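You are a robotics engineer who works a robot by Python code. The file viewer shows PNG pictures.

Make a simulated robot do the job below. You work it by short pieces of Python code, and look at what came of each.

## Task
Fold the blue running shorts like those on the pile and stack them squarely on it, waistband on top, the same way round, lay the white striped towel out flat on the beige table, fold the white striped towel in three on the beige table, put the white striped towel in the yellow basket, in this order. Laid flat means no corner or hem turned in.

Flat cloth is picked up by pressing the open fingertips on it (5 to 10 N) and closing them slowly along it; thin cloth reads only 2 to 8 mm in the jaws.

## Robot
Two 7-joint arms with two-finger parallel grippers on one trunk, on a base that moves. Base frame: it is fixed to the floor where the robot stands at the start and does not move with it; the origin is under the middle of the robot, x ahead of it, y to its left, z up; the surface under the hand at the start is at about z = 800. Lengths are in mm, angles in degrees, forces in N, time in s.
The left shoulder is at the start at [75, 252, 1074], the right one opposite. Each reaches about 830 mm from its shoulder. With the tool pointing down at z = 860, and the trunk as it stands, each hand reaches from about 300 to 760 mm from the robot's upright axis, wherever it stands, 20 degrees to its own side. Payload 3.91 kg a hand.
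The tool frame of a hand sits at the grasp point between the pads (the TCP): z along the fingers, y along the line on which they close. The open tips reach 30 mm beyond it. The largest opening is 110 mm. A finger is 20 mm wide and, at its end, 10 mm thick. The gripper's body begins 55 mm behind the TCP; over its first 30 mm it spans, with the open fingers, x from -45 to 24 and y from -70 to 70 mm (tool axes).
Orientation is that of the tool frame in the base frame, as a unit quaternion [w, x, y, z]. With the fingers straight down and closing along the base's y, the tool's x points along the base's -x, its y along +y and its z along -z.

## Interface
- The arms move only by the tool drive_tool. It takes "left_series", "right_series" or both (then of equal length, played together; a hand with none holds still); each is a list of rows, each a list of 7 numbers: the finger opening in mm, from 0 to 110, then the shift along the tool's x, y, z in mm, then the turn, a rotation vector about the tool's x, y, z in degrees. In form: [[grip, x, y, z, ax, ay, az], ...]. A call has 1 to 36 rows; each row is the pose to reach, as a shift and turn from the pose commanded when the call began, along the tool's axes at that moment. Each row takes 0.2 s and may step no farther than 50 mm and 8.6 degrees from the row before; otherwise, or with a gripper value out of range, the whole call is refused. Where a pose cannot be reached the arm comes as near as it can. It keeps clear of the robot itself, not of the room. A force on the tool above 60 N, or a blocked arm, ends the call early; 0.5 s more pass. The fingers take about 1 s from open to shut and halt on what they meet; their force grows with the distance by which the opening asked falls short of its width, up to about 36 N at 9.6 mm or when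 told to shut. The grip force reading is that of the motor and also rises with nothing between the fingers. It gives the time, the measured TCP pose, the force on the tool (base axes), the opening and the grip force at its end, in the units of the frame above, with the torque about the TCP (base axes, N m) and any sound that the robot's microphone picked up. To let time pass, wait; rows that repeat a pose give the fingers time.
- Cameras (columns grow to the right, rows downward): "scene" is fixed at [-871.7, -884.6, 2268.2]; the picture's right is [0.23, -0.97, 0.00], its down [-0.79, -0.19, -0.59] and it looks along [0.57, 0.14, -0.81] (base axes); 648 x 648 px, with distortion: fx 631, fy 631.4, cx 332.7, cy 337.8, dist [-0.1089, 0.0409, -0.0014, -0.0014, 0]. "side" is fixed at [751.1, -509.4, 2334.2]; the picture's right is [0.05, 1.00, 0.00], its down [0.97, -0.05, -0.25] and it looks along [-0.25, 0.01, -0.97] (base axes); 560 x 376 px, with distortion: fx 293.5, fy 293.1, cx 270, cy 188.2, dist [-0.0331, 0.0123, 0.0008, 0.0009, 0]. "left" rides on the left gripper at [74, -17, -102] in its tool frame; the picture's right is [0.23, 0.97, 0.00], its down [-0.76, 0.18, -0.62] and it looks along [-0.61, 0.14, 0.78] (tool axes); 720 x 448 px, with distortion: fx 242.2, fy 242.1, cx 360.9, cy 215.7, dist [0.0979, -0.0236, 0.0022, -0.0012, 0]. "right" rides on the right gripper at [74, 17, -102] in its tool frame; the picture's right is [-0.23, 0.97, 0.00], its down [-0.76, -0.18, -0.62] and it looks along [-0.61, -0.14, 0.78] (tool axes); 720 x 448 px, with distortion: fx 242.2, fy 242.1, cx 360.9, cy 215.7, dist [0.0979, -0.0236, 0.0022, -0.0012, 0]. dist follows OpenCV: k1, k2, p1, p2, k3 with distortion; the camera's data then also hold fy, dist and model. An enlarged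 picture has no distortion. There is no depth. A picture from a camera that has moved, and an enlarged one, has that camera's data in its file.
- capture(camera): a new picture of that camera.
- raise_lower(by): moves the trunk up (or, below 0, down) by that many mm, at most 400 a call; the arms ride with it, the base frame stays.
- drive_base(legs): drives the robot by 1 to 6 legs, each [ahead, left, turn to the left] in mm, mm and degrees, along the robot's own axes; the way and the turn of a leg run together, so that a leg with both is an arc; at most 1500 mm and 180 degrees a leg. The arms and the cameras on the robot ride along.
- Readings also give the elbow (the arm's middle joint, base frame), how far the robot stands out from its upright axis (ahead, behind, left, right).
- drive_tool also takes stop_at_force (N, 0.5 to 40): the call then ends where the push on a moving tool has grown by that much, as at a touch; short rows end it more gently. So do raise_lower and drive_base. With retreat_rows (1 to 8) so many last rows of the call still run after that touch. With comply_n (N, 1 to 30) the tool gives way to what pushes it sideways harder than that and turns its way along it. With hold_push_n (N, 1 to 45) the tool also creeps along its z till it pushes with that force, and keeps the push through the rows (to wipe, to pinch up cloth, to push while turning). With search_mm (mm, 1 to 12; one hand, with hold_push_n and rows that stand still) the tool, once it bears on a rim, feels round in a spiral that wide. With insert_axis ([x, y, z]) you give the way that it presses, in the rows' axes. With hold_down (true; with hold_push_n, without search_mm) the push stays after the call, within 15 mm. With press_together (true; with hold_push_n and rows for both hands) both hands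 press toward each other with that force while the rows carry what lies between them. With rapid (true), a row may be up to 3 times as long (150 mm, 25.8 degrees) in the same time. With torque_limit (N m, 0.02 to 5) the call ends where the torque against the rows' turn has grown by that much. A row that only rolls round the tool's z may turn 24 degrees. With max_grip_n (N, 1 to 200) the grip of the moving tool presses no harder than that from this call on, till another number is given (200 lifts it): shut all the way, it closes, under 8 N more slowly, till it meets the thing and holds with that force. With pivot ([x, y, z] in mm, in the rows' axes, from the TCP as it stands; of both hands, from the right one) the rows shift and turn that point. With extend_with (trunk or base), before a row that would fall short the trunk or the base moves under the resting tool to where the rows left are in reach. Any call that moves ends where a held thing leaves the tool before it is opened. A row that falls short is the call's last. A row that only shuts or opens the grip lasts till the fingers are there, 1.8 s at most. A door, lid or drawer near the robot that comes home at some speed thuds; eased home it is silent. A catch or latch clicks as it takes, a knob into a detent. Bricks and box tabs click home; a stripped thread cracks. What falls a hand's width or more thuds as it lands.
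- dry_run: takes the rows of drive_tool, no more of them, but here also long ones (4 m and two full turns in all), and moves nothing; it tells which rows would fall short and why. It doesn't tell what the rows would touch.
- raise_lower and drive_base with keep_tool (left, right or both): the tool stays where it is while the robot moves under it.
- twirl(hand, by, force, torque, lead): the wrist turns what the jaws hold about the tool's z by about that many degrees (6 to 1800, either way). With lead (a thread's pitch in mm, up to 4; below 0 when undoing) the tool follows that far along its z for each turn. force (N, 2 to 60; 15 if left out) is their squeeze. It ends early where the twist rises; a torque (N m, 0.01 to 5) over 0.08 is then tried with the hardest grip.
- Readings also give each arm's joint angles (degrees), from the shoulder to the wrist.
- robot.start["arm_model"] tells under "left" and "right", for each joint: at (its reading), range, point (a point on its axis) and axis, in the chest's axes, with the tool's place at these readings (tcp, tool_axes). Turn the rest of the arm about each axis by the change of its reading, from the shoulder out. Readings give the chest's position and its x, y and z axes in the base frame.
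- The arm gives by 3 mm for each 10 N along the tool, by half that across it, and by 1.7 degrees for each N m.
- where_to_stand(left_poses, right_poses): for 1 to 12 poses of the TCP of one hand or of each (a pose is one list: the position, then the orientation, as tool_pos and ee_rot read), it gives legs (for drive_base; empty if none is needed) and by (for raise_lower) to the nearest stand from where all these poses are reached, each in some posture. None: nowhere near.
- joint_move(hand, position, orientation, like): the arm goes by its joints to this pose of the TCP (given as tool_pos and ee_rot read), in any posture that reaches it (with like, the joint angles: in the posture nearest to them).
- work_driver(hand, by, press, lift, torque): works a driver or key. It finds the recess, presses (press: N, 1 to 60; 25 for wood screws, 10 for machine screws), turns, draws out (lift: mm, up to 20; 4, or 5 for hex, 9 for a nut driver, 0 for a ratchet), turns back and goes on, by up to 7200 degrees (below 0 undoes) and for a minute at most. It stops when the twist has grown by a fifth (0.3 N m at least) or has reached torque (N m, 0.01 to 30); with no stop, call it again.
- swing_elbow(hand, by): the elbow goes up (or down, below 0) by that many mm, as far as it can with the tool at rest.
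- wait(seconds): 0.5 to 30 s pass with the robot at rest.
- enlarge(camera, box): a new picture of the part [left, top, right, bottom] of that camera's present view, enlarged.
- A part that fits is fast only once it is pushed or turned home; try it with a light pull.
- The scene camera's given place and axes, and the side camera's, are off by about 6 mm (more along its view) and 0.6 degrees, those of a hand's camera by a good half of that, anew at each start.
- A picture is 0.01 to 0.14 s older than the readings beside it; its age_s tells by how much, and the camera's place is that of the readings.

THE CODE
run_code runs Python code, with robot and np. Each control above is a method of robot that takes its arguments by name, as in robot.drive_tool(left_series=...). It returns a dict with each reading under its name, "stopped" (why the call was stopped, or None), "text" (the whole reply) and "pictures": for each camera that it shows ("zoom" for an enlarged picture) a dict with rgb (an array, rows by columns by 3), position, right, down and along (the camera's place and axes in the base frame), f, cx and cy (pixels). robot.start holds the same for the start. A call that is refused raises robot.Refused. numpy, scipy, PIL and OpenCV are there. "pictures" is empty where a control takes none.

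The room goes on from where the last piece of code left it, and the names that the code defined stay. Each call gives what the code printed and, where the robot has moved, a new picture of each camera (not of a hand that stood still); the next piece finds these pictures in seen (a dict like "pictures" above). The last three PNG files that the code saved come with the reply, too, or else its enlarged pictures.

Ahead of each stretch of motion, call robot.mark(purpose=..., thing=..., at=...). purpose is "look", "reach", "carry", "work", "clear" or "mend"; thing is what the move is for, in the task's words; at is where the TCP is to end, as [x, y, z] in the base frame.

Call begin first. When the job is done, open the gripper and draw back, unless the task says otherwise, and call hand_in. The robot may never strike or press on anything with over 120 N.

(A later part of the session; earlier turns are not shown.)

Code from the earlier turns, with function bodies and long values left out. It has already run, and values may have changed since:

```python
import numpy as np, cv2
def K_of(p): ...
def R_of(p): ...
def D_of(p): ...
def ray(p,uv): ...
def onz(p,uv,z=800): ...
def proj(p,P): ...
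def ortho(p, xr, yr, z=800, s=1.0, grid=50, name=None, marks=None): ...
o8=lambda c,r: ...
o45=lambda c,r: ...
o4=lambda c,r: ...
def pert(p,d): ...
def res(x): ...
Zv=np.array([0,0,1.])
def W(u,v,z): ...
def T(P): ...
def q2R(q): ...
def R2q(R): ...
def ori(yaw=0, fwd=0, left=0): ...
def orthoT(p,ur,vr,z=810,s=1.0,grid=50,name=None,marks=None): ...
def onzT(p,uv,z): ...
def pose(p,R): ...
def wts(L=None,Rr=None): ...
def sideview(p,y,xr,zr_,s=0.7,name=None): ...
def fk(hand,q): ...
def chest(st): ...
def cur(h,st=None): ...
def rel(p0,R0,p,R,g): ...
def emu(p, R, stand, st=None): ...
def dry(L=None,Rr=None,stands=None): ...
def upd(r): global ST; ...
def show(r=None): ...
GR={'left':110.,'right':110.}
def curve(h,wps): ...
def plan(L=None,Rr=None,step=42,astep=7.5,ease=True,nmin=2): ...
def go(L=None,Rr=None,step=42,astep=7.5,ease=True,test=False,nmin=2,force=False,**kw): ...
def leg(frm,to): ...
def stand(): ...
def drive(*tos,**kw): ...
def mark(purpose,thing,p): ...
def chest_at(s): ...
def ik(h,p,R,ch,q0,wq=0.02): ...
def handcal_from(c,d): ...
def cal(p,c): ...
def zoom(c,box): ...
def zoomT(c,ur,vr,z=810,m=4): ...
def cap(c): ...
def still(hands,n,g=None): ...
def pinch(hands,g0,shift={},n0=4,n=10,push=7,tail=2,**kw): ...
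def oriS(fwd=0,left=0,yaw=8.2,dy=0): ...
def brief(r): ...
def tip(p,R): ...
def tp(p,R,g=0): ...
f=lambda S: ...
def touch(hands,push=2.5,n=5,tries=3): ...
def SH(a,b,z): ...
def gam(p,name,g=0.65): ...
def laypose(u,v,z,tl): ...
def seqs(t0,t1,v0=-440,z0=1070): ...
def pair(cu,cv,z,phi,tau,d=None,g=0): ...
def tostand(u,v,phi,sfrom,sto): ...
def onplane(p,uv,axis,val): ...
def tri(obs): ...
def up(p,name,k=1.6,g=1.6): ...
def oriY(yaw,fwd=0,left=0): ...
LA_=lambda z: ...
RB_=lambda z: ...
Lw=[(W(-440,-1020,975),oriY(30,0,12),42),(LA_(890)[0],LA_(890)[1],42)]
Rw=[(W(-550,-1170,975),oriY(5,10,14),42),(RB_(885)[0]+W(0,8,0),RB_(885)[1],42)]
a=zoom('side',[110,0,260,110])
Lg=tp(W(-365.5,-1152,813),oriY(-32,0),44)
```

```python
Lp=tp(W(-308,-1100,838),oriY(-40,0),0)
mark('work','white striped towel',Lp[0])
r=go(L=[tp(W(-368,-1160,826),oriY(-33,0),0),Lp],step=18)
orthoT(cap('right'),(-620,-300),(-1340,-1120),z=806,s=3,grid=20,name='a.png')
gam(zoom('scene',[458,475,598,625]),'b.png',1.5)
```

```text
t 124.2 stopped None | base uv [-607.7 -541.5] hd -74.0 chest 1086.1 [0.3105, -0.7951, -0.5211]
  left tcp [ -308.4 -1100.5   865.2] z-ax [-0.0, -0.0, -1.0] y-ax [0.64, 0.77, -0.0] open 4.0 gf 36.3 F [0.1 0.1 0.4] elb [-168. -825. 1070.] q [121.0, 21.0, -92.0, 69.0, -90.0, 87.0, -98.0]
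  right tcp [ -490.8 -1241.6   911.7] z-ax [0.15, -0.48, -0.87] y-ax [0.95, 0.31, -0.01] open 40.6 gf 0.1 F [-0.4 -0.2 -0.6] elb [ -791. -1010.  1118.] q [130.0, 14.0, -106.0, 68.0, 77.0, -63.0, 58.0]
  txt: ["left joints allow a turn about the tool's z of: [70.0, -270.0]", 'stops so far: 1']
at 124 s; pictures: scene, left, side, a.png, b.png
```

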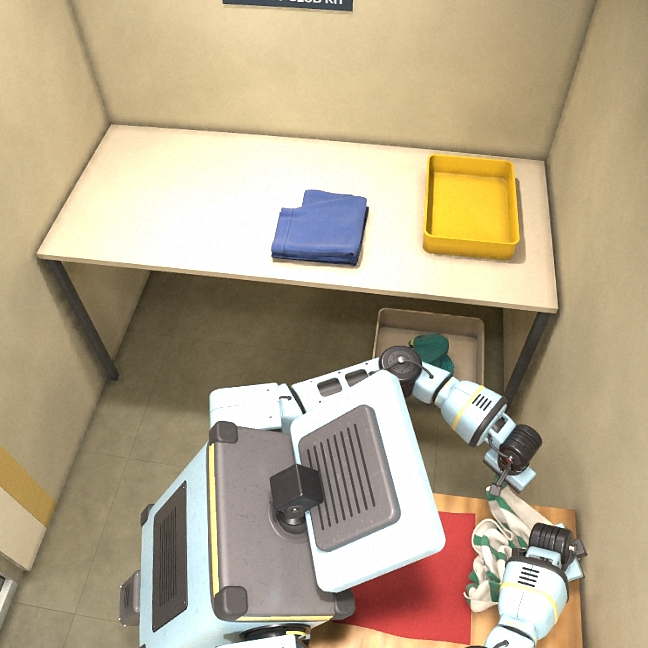

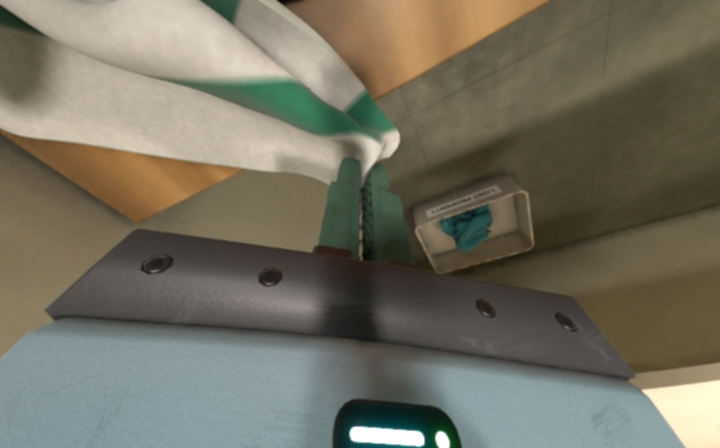

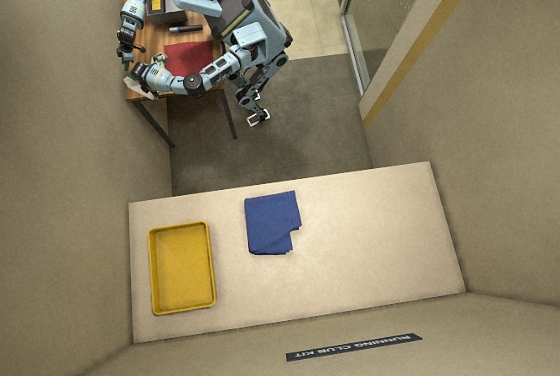

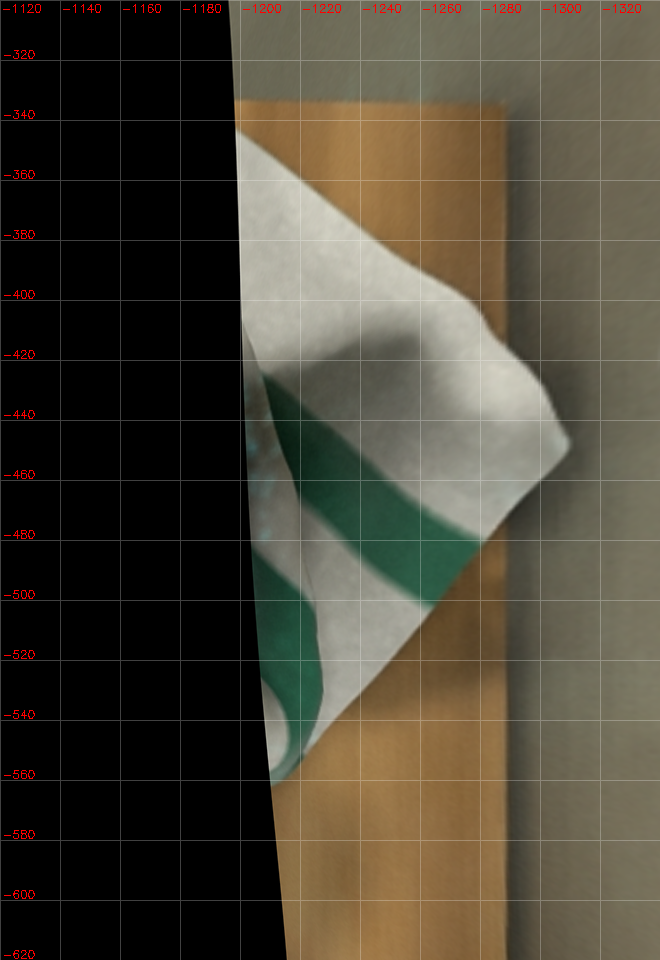

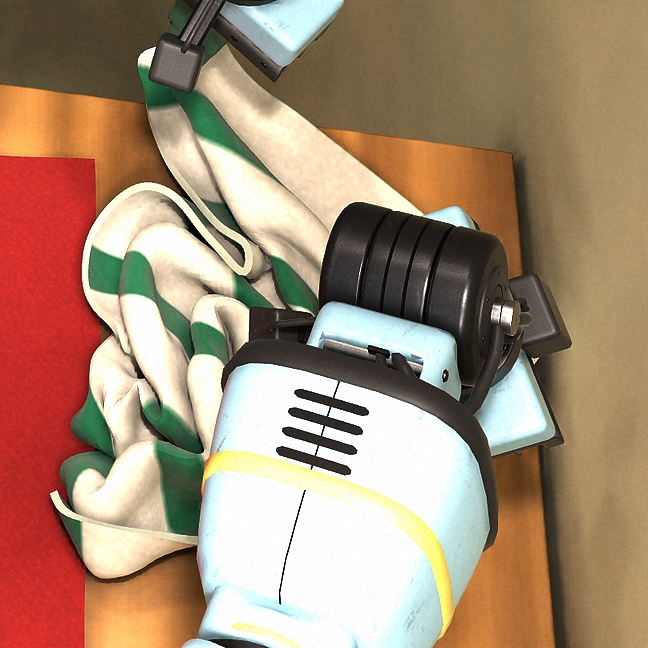

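```python
Lp=tp(W(-305,-1030,840),oriY(-35,0),0)
mark('work','white striped towel',Lp[0])
r=go(L=[Lp],step=18)
orthoT(cap('right'),(-620,-300),(-1340,-1120),z=806,s=3,grid=20,name='a.png')
gam(zoom('side',[115,55,185,115]),'b.png',1)
gam(zoom('left',[200,40,480,240]),'c.png',0.9)
```

```text
t 126.0 stopped None | base uv [-607.8 -541.5] hd -74.0 chest 1086.2 [0.3105, -0.795, -0.5211]
  left tcp [ -304.7 -1029.9   870. ] z-ax [0.0, 0.0, -1.0] y-ax [0.58, 0.81, 0.0] open 4.0 gf 35.8 F [ 0.2 -0.2  0. ] elb [-116. -786. 1073.] q [121.0, 32.0, -92.0, 91.0, -90.0, 88.0, -82.0]
  right tcp [ -490.8 -1241.8   911.7] z-ax [0.15, -0.48, -0.87] y-ax [0.95, 0.31, -0.01] open 40.6 gf 0.0 F [-0.4 -0.1 -0.5] elb [ -791. -1010.  1118.] q [130.0, 14.0, -106.0, 68.0, 77.0, -63.0, 58.0]
  txt: ["left joints allow a turn about the tool's z of: [90.0, -250.0]", 'stops so far: 1']
at 126 s; pictures: scene, left, side, a.png, b.png, c.png
```

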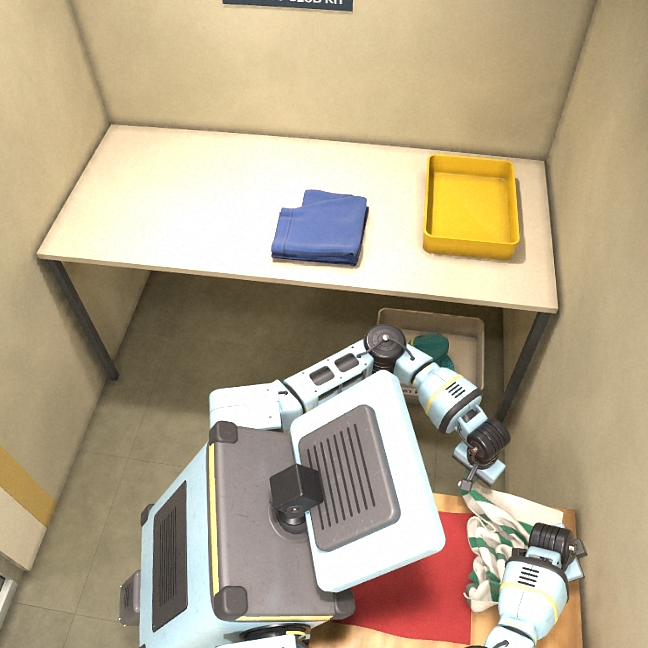

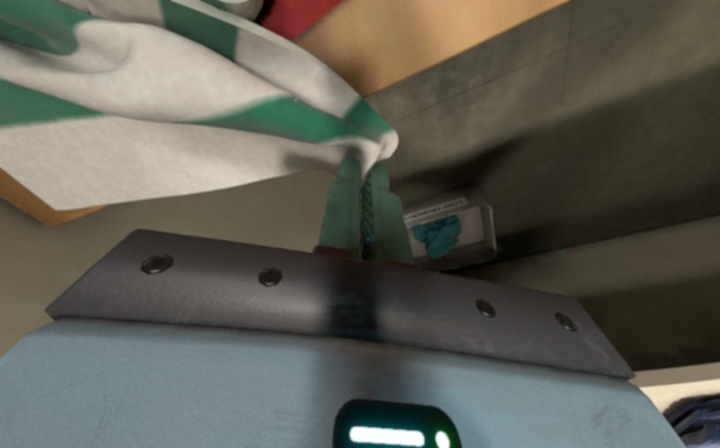

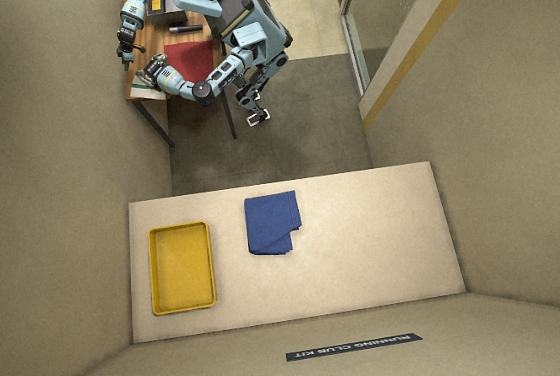

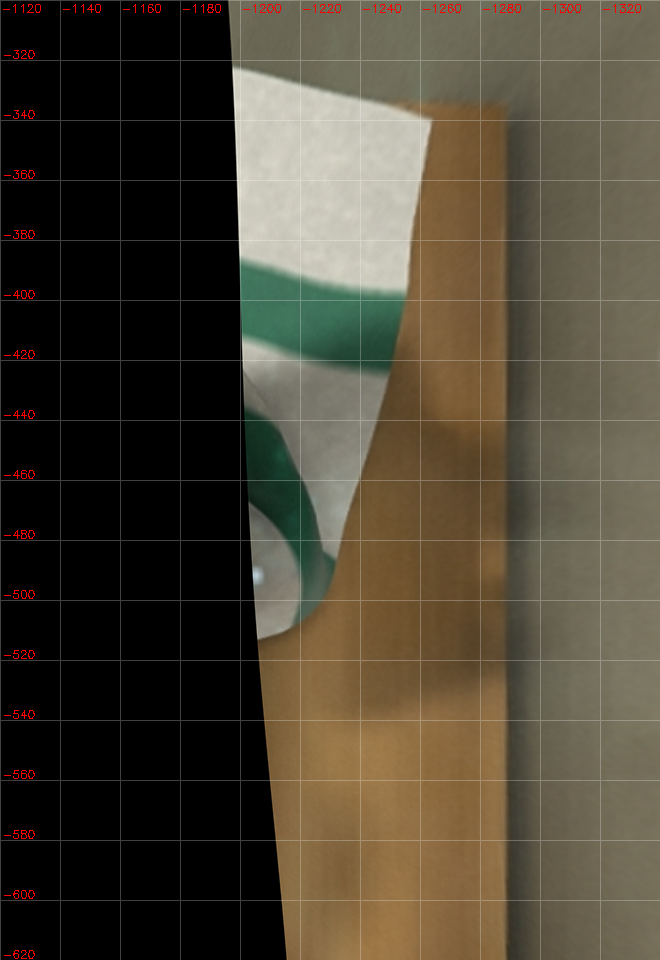

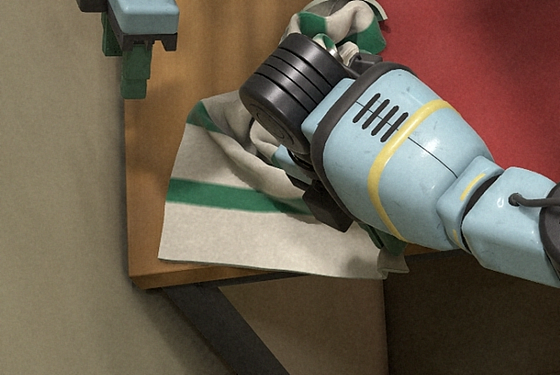

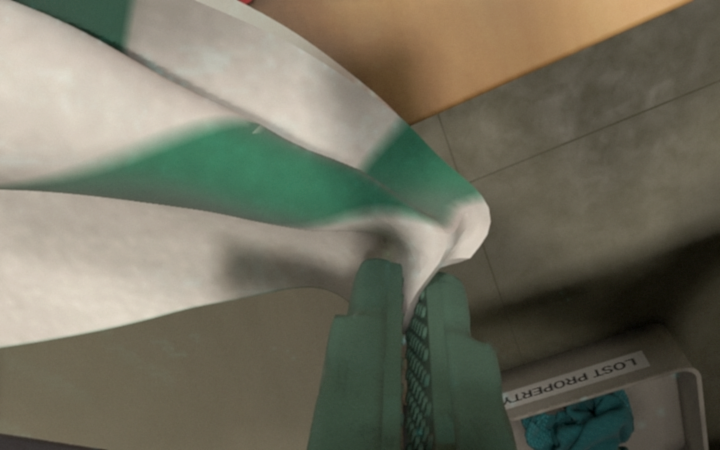

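```python
Lp=tp(W(-335,-992,865),oriY(-15,0),0)
for yaw,fw in((-10,25),(-10,35),(-25,30),(-25,38)):
    print(yaw,fw,brief(dry([f([Lp])[0]]*3,f([tp(W(-380,-1200,880),oriY(yaw,fw)),tp(W(-362,-1195,830),oriY(yaw,fw)),tp(W(-362,-1195,802),oriY(yaw,fw))]))))
for s in((-580,-545,-60),(-560,-545,-55)):
    print(s,brief(dry([cur('left')]+[f([Lp])[0]]*2,[cur('right')]+f([tp(W(-362,-1195,860),oriY(-8,10)),tp(W(-362,-1195,802),oriY(-8,10))]),[s]*3)))
```

```text
-10 25 OK
-10 35 OK
-25 30 OK
-25 38 OK
(-580, -545, -60) OK
(-560, -545, -55) OK
at 126 s; pictures: scene, side
```

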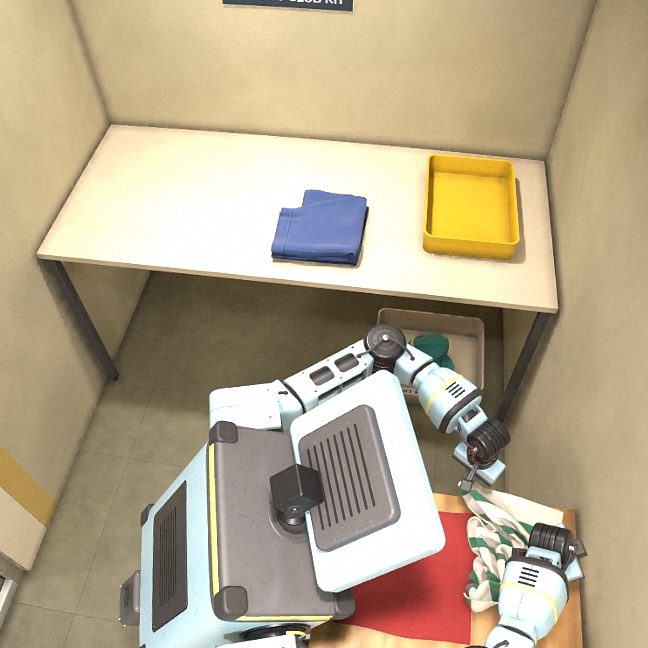

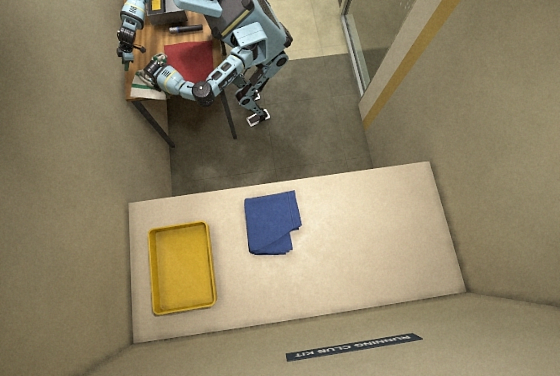

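```python
Rp=tp(W(-364,-1192,850),oriY(-8,25),44)
mark('reach','white striped towel',Rp[0])
r=go(L=[tp(W(-320,-1008,857),oriY(-25,0),0),tp(W(-340,-990,865),oriY(-15,0),0)],Rr=[tp(W(-425,-1200,885),oriY(-42,27),44),Rp],step=25,astep=7)
orthoT(cap('right'),(-480,-280),(-1310,-1090),z=806,s=3.5,grid=20,name='a.png')
```

```text
t 128.7 stopped None | base uv [-607.8 -541.5] hd -74.0 chest 1085.7 [0.3104, -0.7947, -0.5217]
  left tcp [-340.7 -990.5  895.2] z-ax [0.0, 0.0, -1.0] y-ax [0.25, 0.97, 0.0] open 4.0 gf 35.8 F [ 0.2 -0.   0.3] elb [-113. -783. 1088.] q [124.0, 33.0, -92.0, 102.0, -88.0, 89.0, -51.0]
  right tcp [ -376.7 -1190.7   877.5] z-ax [0.42, -0.05, -0.9] y-ax [0.14, 0.99, 0.0] open 43.6 gf 0.0 F [-0.6 -0.3 -0.9] elb [-698. -988. 1062.] q [119.0, -2.0, -91.0, 39.0, 101.0, -65.0, -28.0]
  txt: ["left joints allow a turn about the tool's z of: [120.0, -220.0]", "right joints allow a turn about the tool's z of: [200.0, -140.0]", 'stops so far: 1']
at 129 s; pictures: scene, right, left, side, a.png
```

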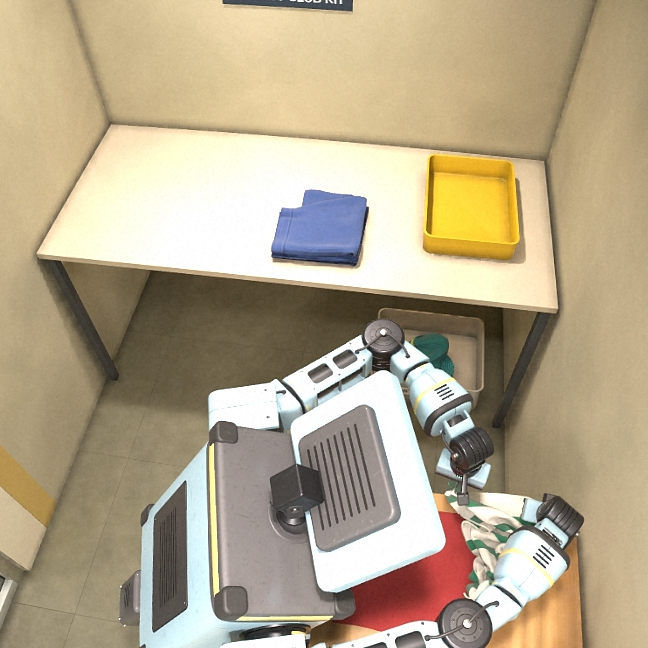

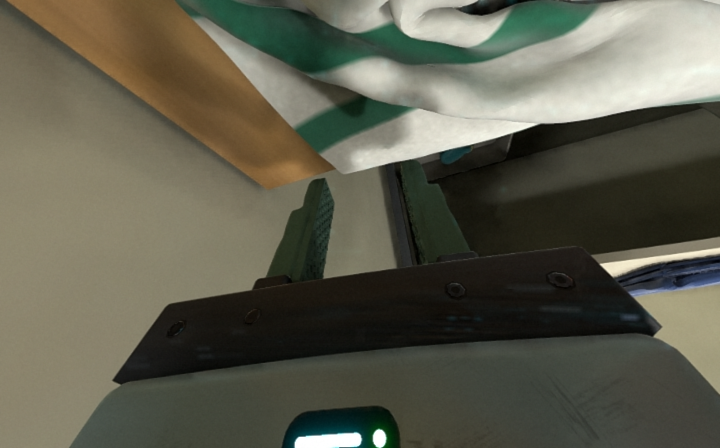

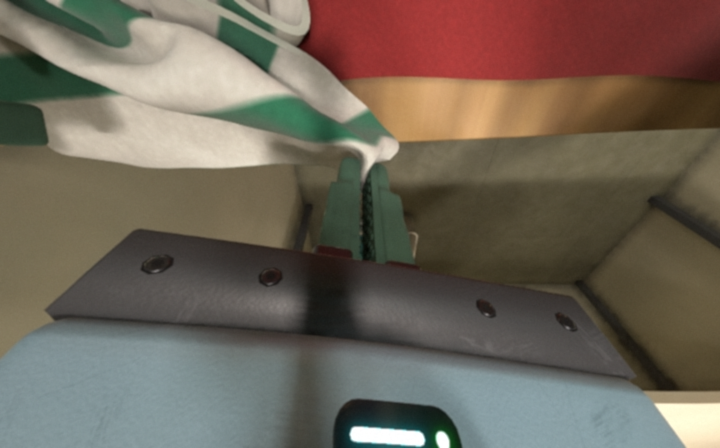

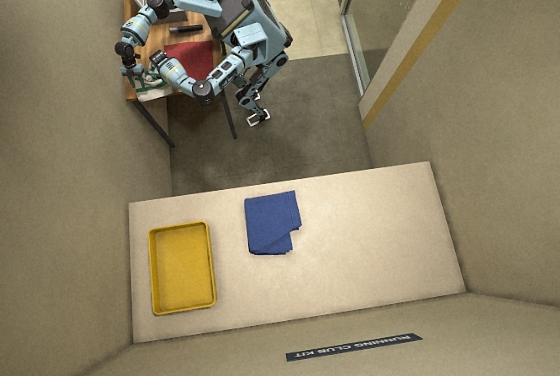

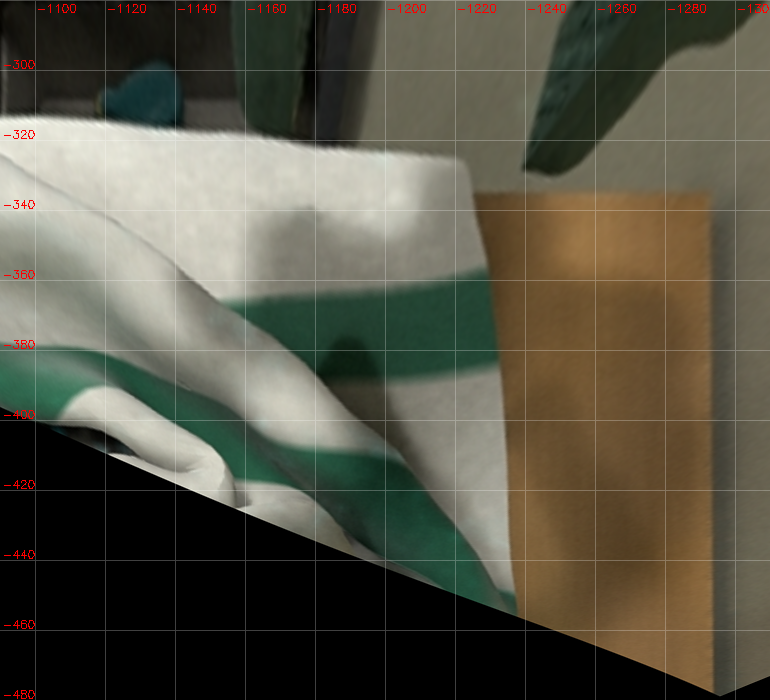

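```python
Rg=tp(W(-337,-1189,816),oriY(-1,26),44)
mark('reach','white striped towel',Rg[0]-6*Zv)
r=go(Rr=[Rg],step=18)
r=pinch(['right'],44,{'right':1},n0=6,n=6,push=7,tail=1)
gam(zoom('right',[240,60,480,240]),'a.png',0.9)
gam(zoom('side',[115,55,185,115]),'b.png',1)
```

```text
t 130.2 stopped None | base uv [-607.7 -541.5] hd -74.0 chest 1085.9 [0.3105, -0.7948, -0.5215]
  left tcp [-340.7 -990.6  895.1] z-ax [0.0, 0.0, -1.0] y-ax [0.25, 0.97, 0.0] open 4.0 gf 35.7 F [ 0.2 -0.   0.1] elb [-113. -783. 1088.] q [124.0, 33.0, -92.0, 102.0, -88.0, 89.0, -52.0]
  right tcp [ -350.7 -1186.7   841.6] z-ax [0.44, -0.01, -0.9] y-ax [0.02, 1.0, -0.0] open 43.6 gf 0.1 F [-0.5 -0.5 -0.3] elb [-630. -947. 1044.] q [116.0, -15.0, -98.0, 14.0, 114.0, -65.0, -49.0]
  txt: ["right joints allow a turn about the tool's z of: [0.0, 0.0]", 'stops so far: 1']
t 130.7 stopped None | base uv [-607.8 -541.5] hd -74.0 chest 1086.4 [0.3106, -0.7951, -0.5209]
  left tcp [-340.6 -990.5  895.4] z-ax [0.0, 0.0, -1.0] y-ax [0.25, 0.97, 0.0] open 4.0 gf 36.0 F [0.5 0.2 0.1] elb [-113. -783. 1089.] q [124.0, 33.0, -92.0, 102.0, -88.0, 89.0, -52.0]
  right tcp [ -350.7 -1187.    841. ] z-ax [0.44, -0.02, -0.9] y-ax [0.02, 1.0, -0.01] open 43.6 gf 0.0 F [-0.5 -0.2 -0.7] elb [-625. -944. 1043.] q [116.0, -16.0, -97.0, 12.0, 114.0, -66.0, -50.0]
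  txt: ["right hand out of reach, approached as far as the arm can: row 1 (row 1: the arm would meet the robot's body; short by 0.0 mm and 0.0 degrees)", "right joints allow a turn about the tool's z of: [0.0, -120.0]", 'stops so far: 1']
at 131 s; pictures: scene, right, side, a.png, b.png
```

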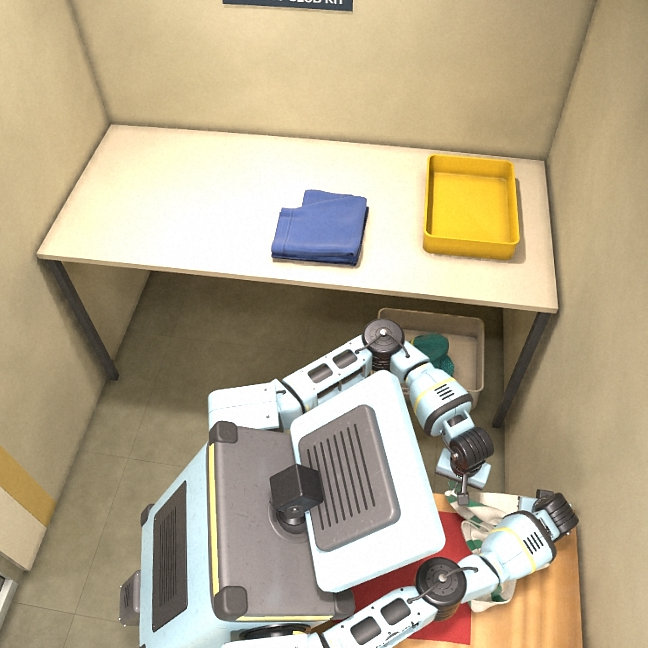

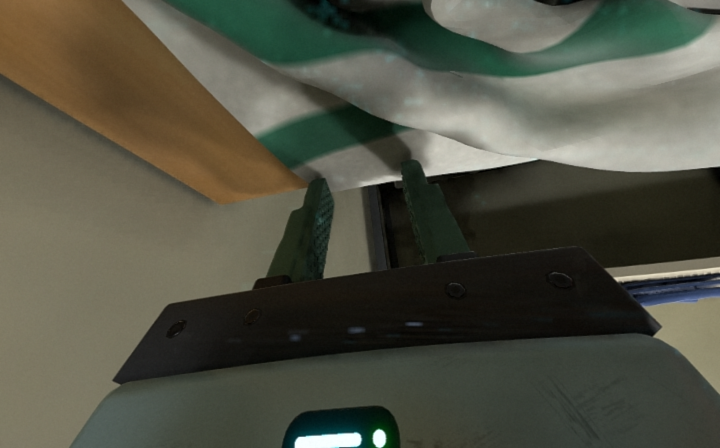

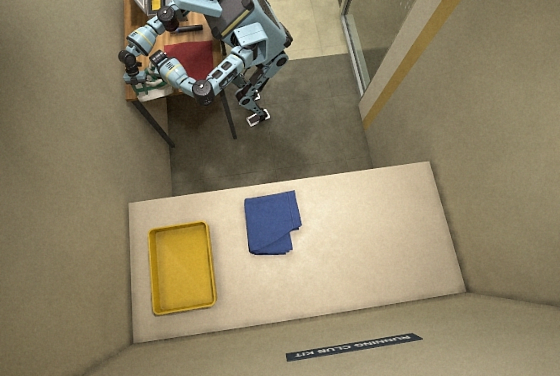

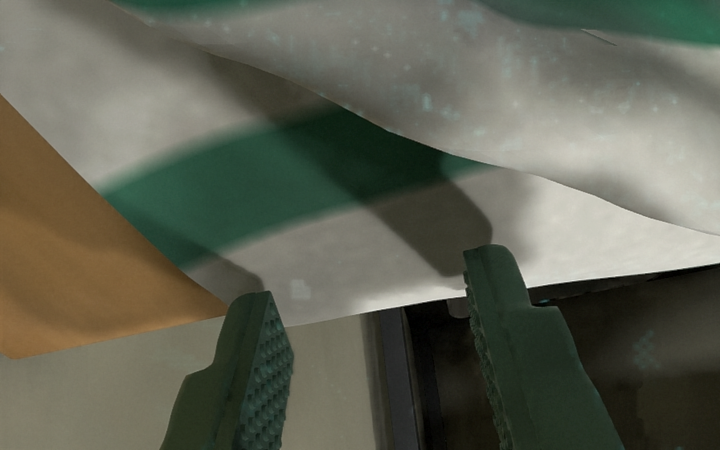

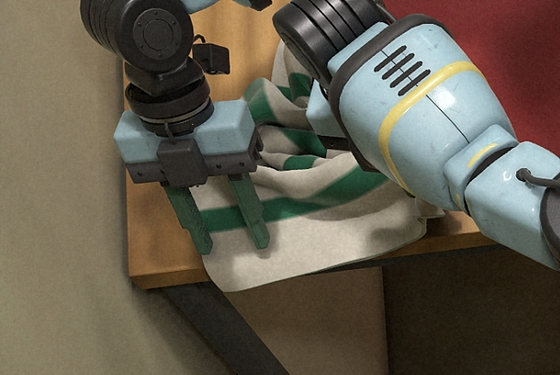

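```python
GR['right']=44.
mark('reach','white striped towel',Rg[0]-6*Zv)
r=drive((-575,-545,-60),keep_tool='both')
orthoT(cap('right'),(-420,-280),(-1290,-1110),z=804,s=4.5,grid=10,name='a.png',marks=[T(cur('right')[0]+cur('right')[1].apply([10,y,30])) for y in(-32,-22,22,32)])
```

```text
legs [[16.0, 29.0, 14.0]]
t 133.9 stopped stopped in leg 1: the robot was blocked (the scanner: something stands in the base's way); the commanded pose is now the measured one | base uv [-595.3 -544.3] hd -68.4 chest 1085.9 [0.3836, -0.7623, -0.5213]
  left tcp [-339.8 -990.1  895. ] z-ax [0.0, 0.0, -1.0] y-ax [0.25, 0.97, 0.0] open 4.0 gf 35.5 F [ 0.3 -0.2 -0.5] elb [-119. -776. 1087.] q [124.0, 23.0, -91.0, 96.0, -88.0, 90.0, -53.0]
  right tcp [ -349.7 -1186.4   841.1] z-ax [0.44, -0.02, -0.9] y-ax [0.03, 1.0, -0.01] open 43.6 gf 0.0 F [-0.7 -0.1 -0.3] elb [ -688. -1017.  1061.] q [120.0, 7.0, -102.0, 48.0, 110.0, -57.0, -31.0]
  txt: ['stops so far: 2', "stopped in leg 1: the robot was blocked (the scanner: something stands in the base's way); the commanded pose is now the measured one"]
at 134 s; pictures: scene, side, a.png
```

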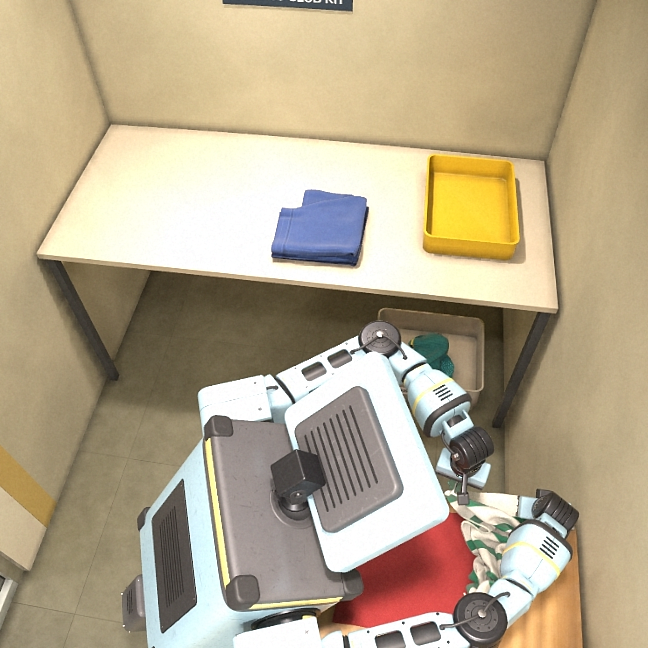

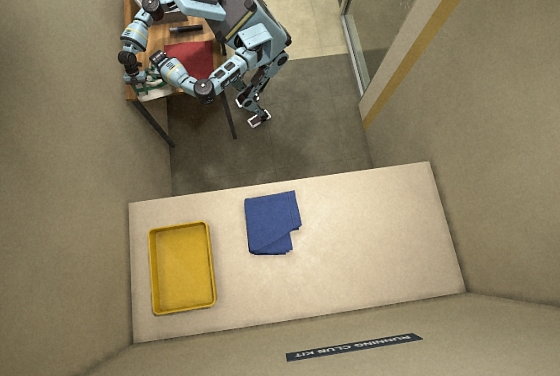

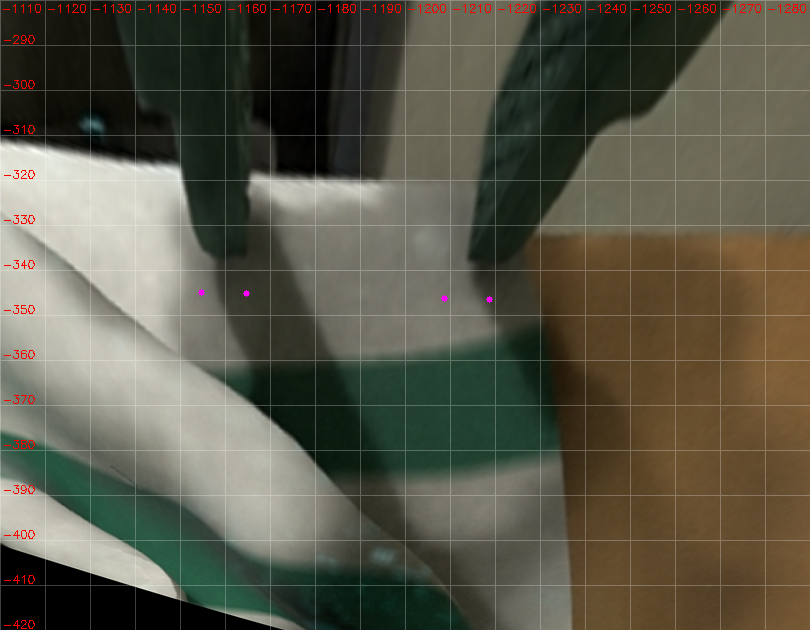

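```python
mark('reach','white striped towel',Rg[0]-6*Zv)
r=pinch(['right'],44,{'right':1},n0=5,n=6,push=7,tail=2)
gam(zoom('right',[240,60,480,240]),'a.png',0.9)
gam(zoom('side',[115,55,185,115]),'b.png',1)
```

```text
t 136.7 stopped None | base uv [-595.3 -544.3] hd -68.4 chest 1086.0 [0.3838, -0.7624, -0.521]
  left tcp [-340.1 -989.7  895.1] z-ax [0.0, 0.0, -1.0] y-ax [0.25, 0.97, 0.0] open 4.0 gf 36.0 F [-0.  -0.1 -0.1] elb [-119. -776. 1087.] q [124.0, 23.0, -91.0, 96.0, -88.0, 90.0, -53.0]
  right tcp [ -344.8 -1168.5   837.2] z-ax [0.44, -0.02, -0.9] y-ax [0.03, 1.0, -0.01] open 4.0 gf 21.9 F [-0.4 -2.6  7.5] elb [ -694. -1020.  1063.] q [120.0, 8.0, -103.0, 54.0, 108.0, -55.0, -26.0]
  txt: ["right joints allow a turn about the tool's z of: [220.0, -140.0]", 'stops so far: 2']
at 137 s; pictures: scene, right, side, a.png, b.png
```

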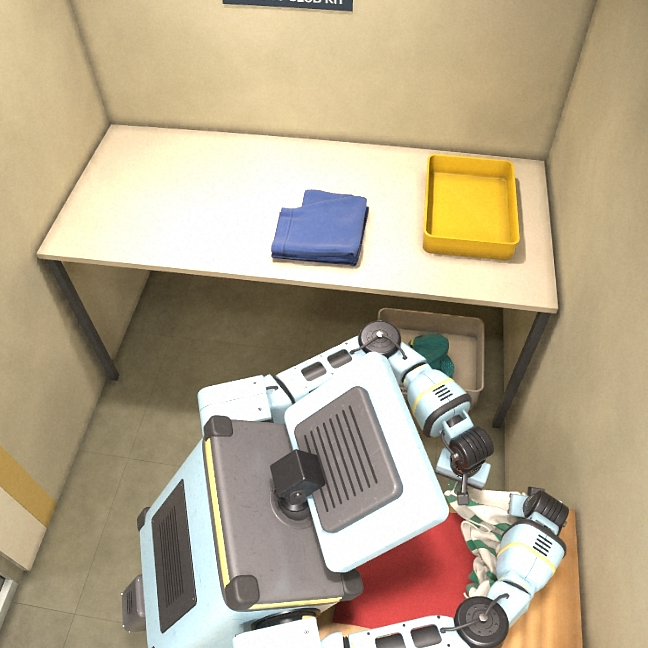

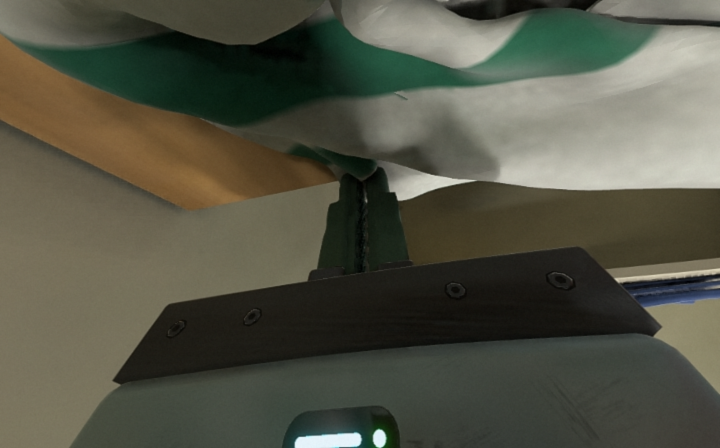

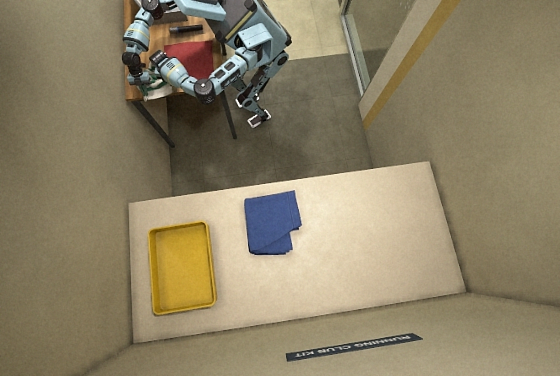

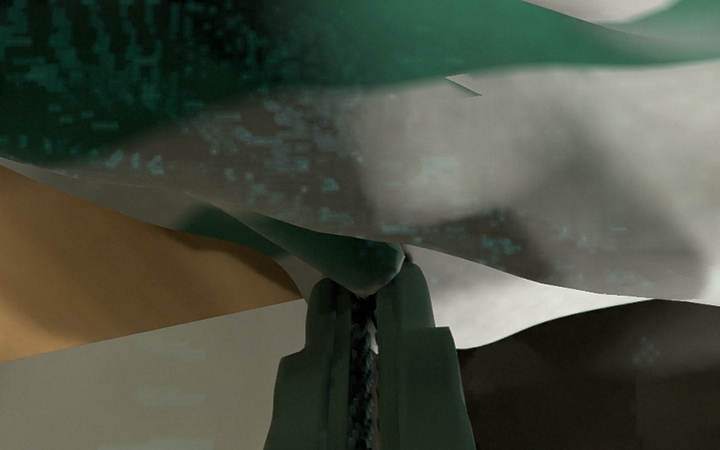

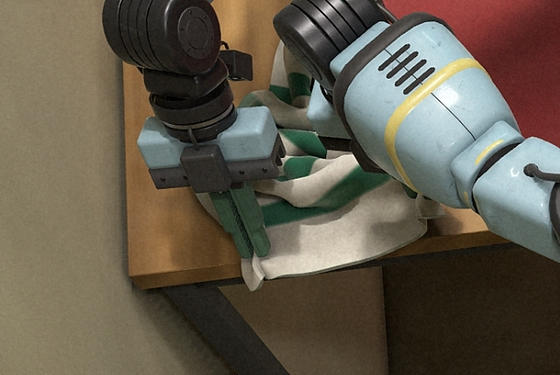

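```python
DT=184
def tw(cu,cv,z,yaw,fwd,d=None,g=0,dyl=0,dyr=0):
    d=d or DT; a=np.radians(yaw); e=np.array([-np.sin(a),np.cos(a)])
    return tp(W(cu+e[0]*d/2,cv+e[1]*d/2,z),oriY(yaw+dyl,fwd),g),tp(W(cu-e[0]*d/2,cv-e[1]*d/2,z),oriY(yaw+dyr,fwd),g)
for zt,fw in((1250,45),(1330,50),(1330,65),(1380,65)):
    ps=[tw(-350,-1090,900,-10,20),tw(-400,-1120,1020,-35,30),tw(-430,-1140,1150,-55,40),tw(-430,-1140,zt,-66,fw)]
    print(zt,fw,brief(dry(f([p[0] for p in ps]),f([p[1] for p in ps]))))
```

```text
1250 45 OK
1330 50 OK
1330 65 [('left', 'row 4 ', "row 4: the arm would meet the robot's body; short by 31.0 mm and 5.0 degrees")]
1380 65 OK
at 137 s; pictures: scene, side
```

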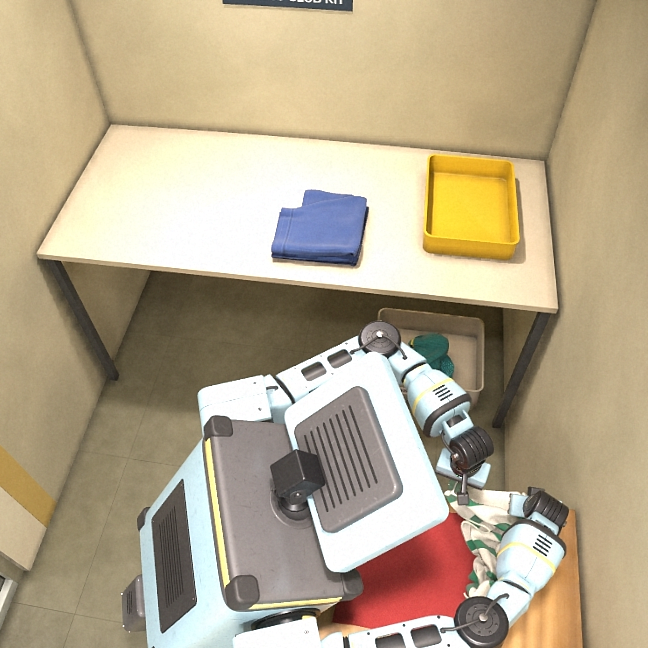

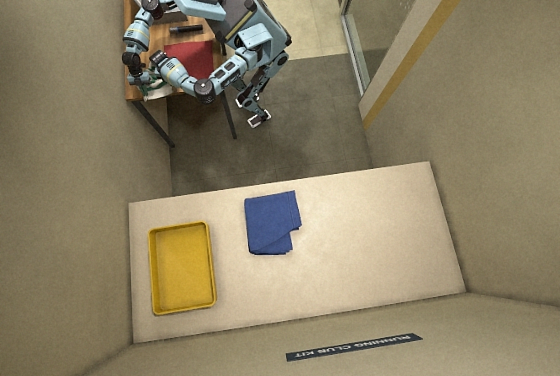

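```python
ps=[tw(-345,-1088,900,-8,20,dyl=-5),tw(-395,-1120,1020,-33,30),tw(-430,-1145,1160,-55,40)]
mark('carry','white striped towel',ps[-1][0][0])
r=go(L=[p[0] for p in ps],Rr=[p[1] for p in ps],step=26,astep=5)
gam(zoom('side',[105,20,245,120]),'b.png',1)
```

```text
t 140.6 stopped None | base uv [-595.3 -544.3] hd -68.4 chest 1085.5 [0.3835, -0.7619, -0.5219]
  left tcp [ -366.4 -1077.4  1183. ] z-ax [0.37, -0.53, -0.76] y-ax [0.82, 0.57, 0.0] open 4.0 gf 36.1 F [ 0.3  0.2 -0.3] elb [-215. -775. 1255.] q [154.0, 8.0, -89.0, 79.0, -100.0, 97.0, -99.0]
  right tcp [ -514.9 -1183.2  1178.9] z-ax [0.37, -0.52, -0.77] y-ax [0.82, 0.58, 0.0] open 4.0 gf 21.8 F [-0.6 -1.  -0.7] elb [-862. -993. 1229.] q [154.0, 34.0, -93.0, 87.0, 90.0, -76.0, 41.0]
  txt: ["left joints allow a turn about the tool's z of: [70.0, -270.0]", "right joints allow a turn about the tool's z of: [130.0, -210.0]", 'stops so far: 2']
at 141 s; pictures: scene, right, left, side, b.png
```

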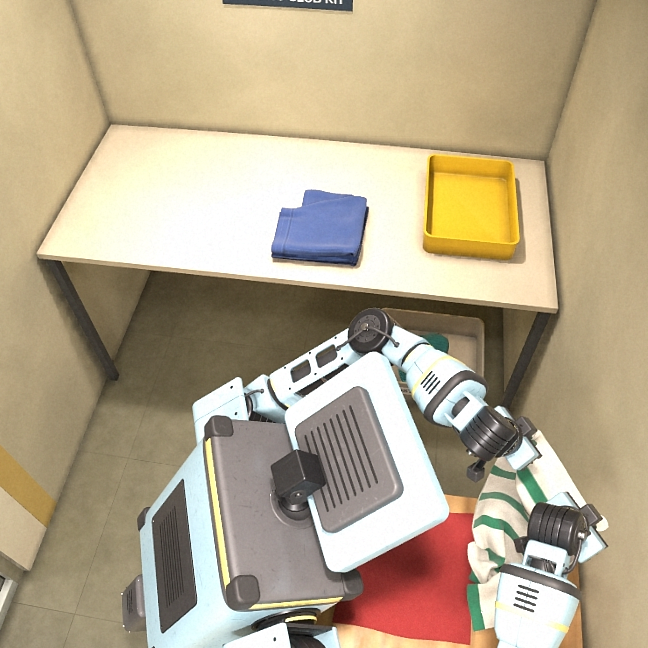

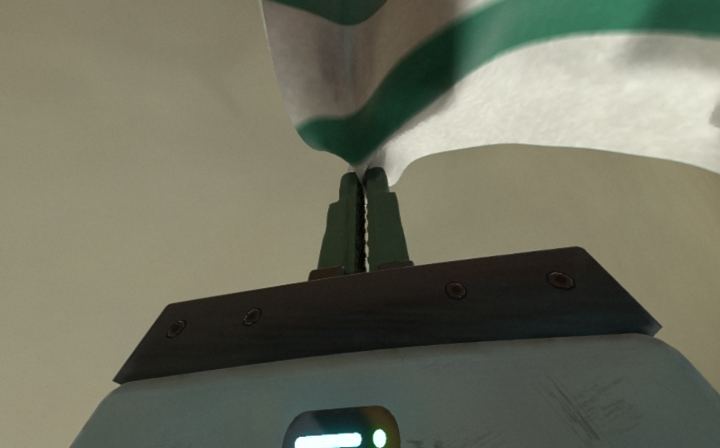

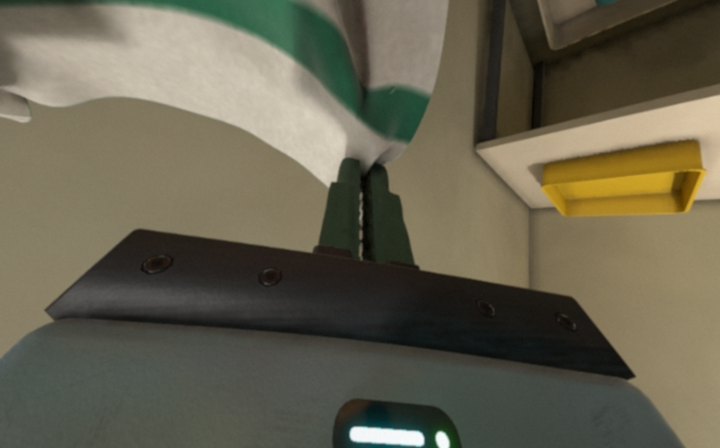

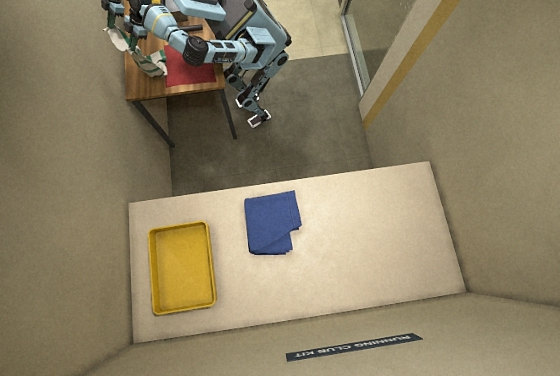

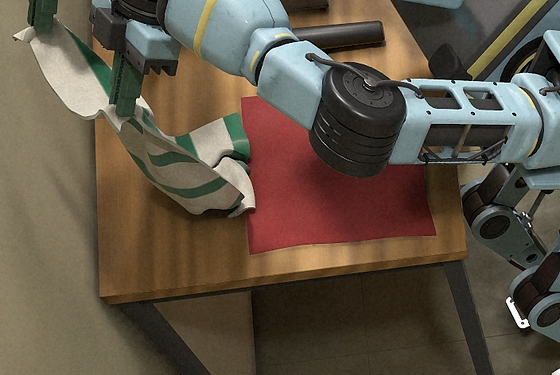

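```python
DT=192
ps=[tw(-425,-1150,1280,-63,50),tw(-415,-1140,1400,-68,62)]
mark('carry','white striped towel',ps[-1][0][0])
r=go(L=[p[0] for p in ps],Rr=[p[1] for p in ps],step=26,astep=5)
gam(zoom('side',[85,0,245,120]),'b.png',1)
gam(zoom('scene',[430,400,648,648]),'a.png',1.3)
```

```text
t 144.6 stopped None | base uv [-595.3 -544.3] hd -68.4 chest 1086.0 [0.3836, -0.7622, -0.5214]
  left tcp [ -335.1 -1079.9  1413.5] z-ax [0.34, -0.82, -0.47] y-ax [0.93, 0.38, 0.0] open 4.0 gf 35.8 F [0.  0.1 0. ] elb [-244. -744. 1306.] q [164.0, 5.0, -72.0, 56.0, -116.0, 92.0, -132.0]
  right tcp [ -514.1 -1150.2  1414.3] z-ax [0.33, -0.82, -0.47] y-ax [0.93, 0.38, 0.0] open 4.0 gf 21.5 F [-0.7 -0.2 -0.8] elb [-793. -962. 1286.] q [160.0, 20.0, -68.0, 68.0, 65.0, -93.0, 43.0]
  txt: ["left joints allow a turn about the tool's z of: [40.0, -320.0]", "right joints allow a turn about the tool's z of: [160.0, -210.0]", 'stops so far: 2']
at 145 s; pictures: scene, right, left, side, b.png, a.png
```

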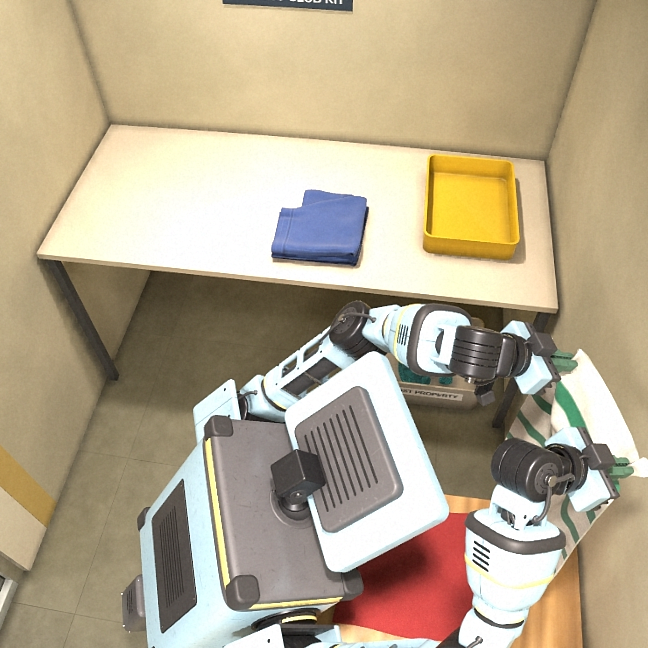

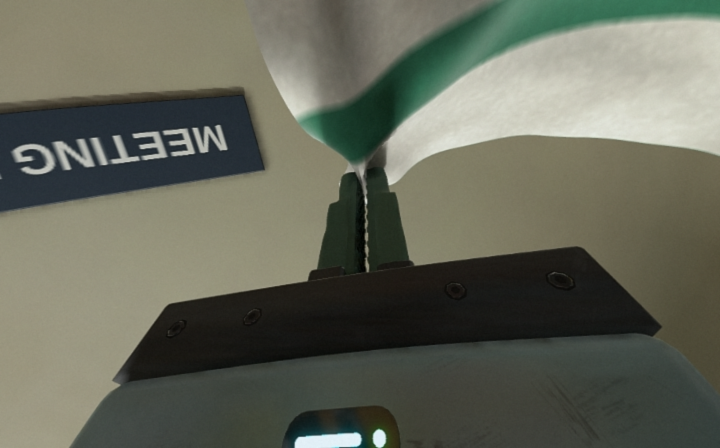

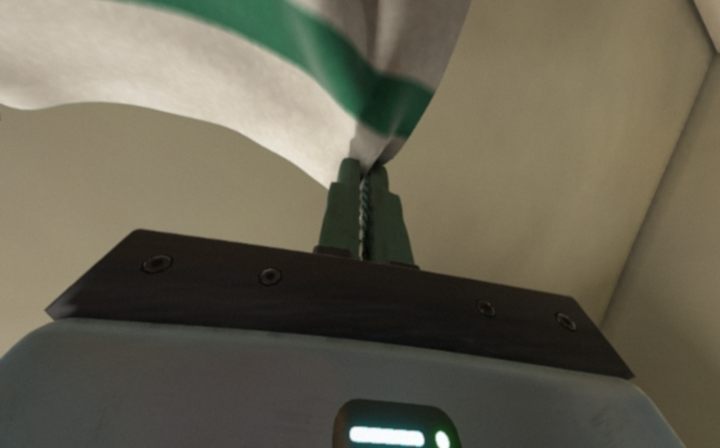

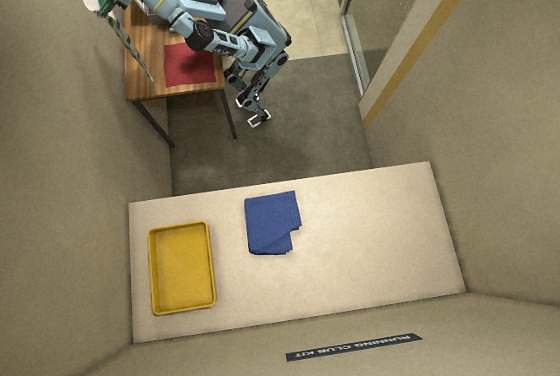

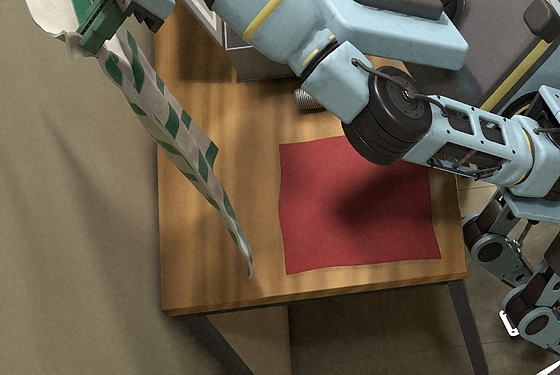

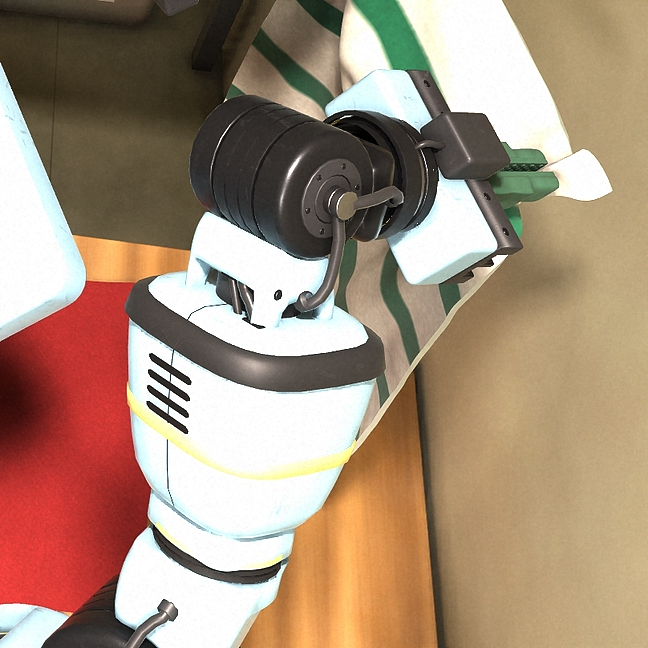

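```python
mark('carry','white striped towel',W(220,-34,1413))
r=drive((-620,-400,-55),(-400,-130,0))
gam(zoom('side',[250,60,470,230]),'b.png',1)
gam(zoom('scene',[0,60,330,390]),'a.png',1.3)
```

```text
legs [[-139.0, 47.0, 13.0], [73.0, 355.0, 55.0]]
t 150.8 stopped None | base uv [-399.9 -126.4] hd 0.0 chest 1086.2 [0.8495, 0.0813, -0.5212]
  left tcp [ 198.6  -81.5 1413.7] z-ax [0.88, 0.01, -0.47] y-ax [-0.02, 1.0, 0.0] open 4.0 gf 35.9 F [ 0.   0.4 -0.6] elb [ -82.  126. 1306.] q [164.0, 5.0, -72.0, 56.0, -115.0, 92.0, -132.0]
  right tcp [ 199.  -273.5 1413.9] z-ax [0.88, 0.01, -0.47] y-ax [-0.01, 1.0, 0.0] open 3.6 gf 21.6 F [-0.2 -0.9 -1. ] elb [ -77. -465. 1286.] q [160.0, 20.0, -68.0, 68.0, 65.0, -93.0, 43.0]
  txt: ['stops so far: 2']
at 152 s; pictures: scene, right, left, side, b.png, a.png
```

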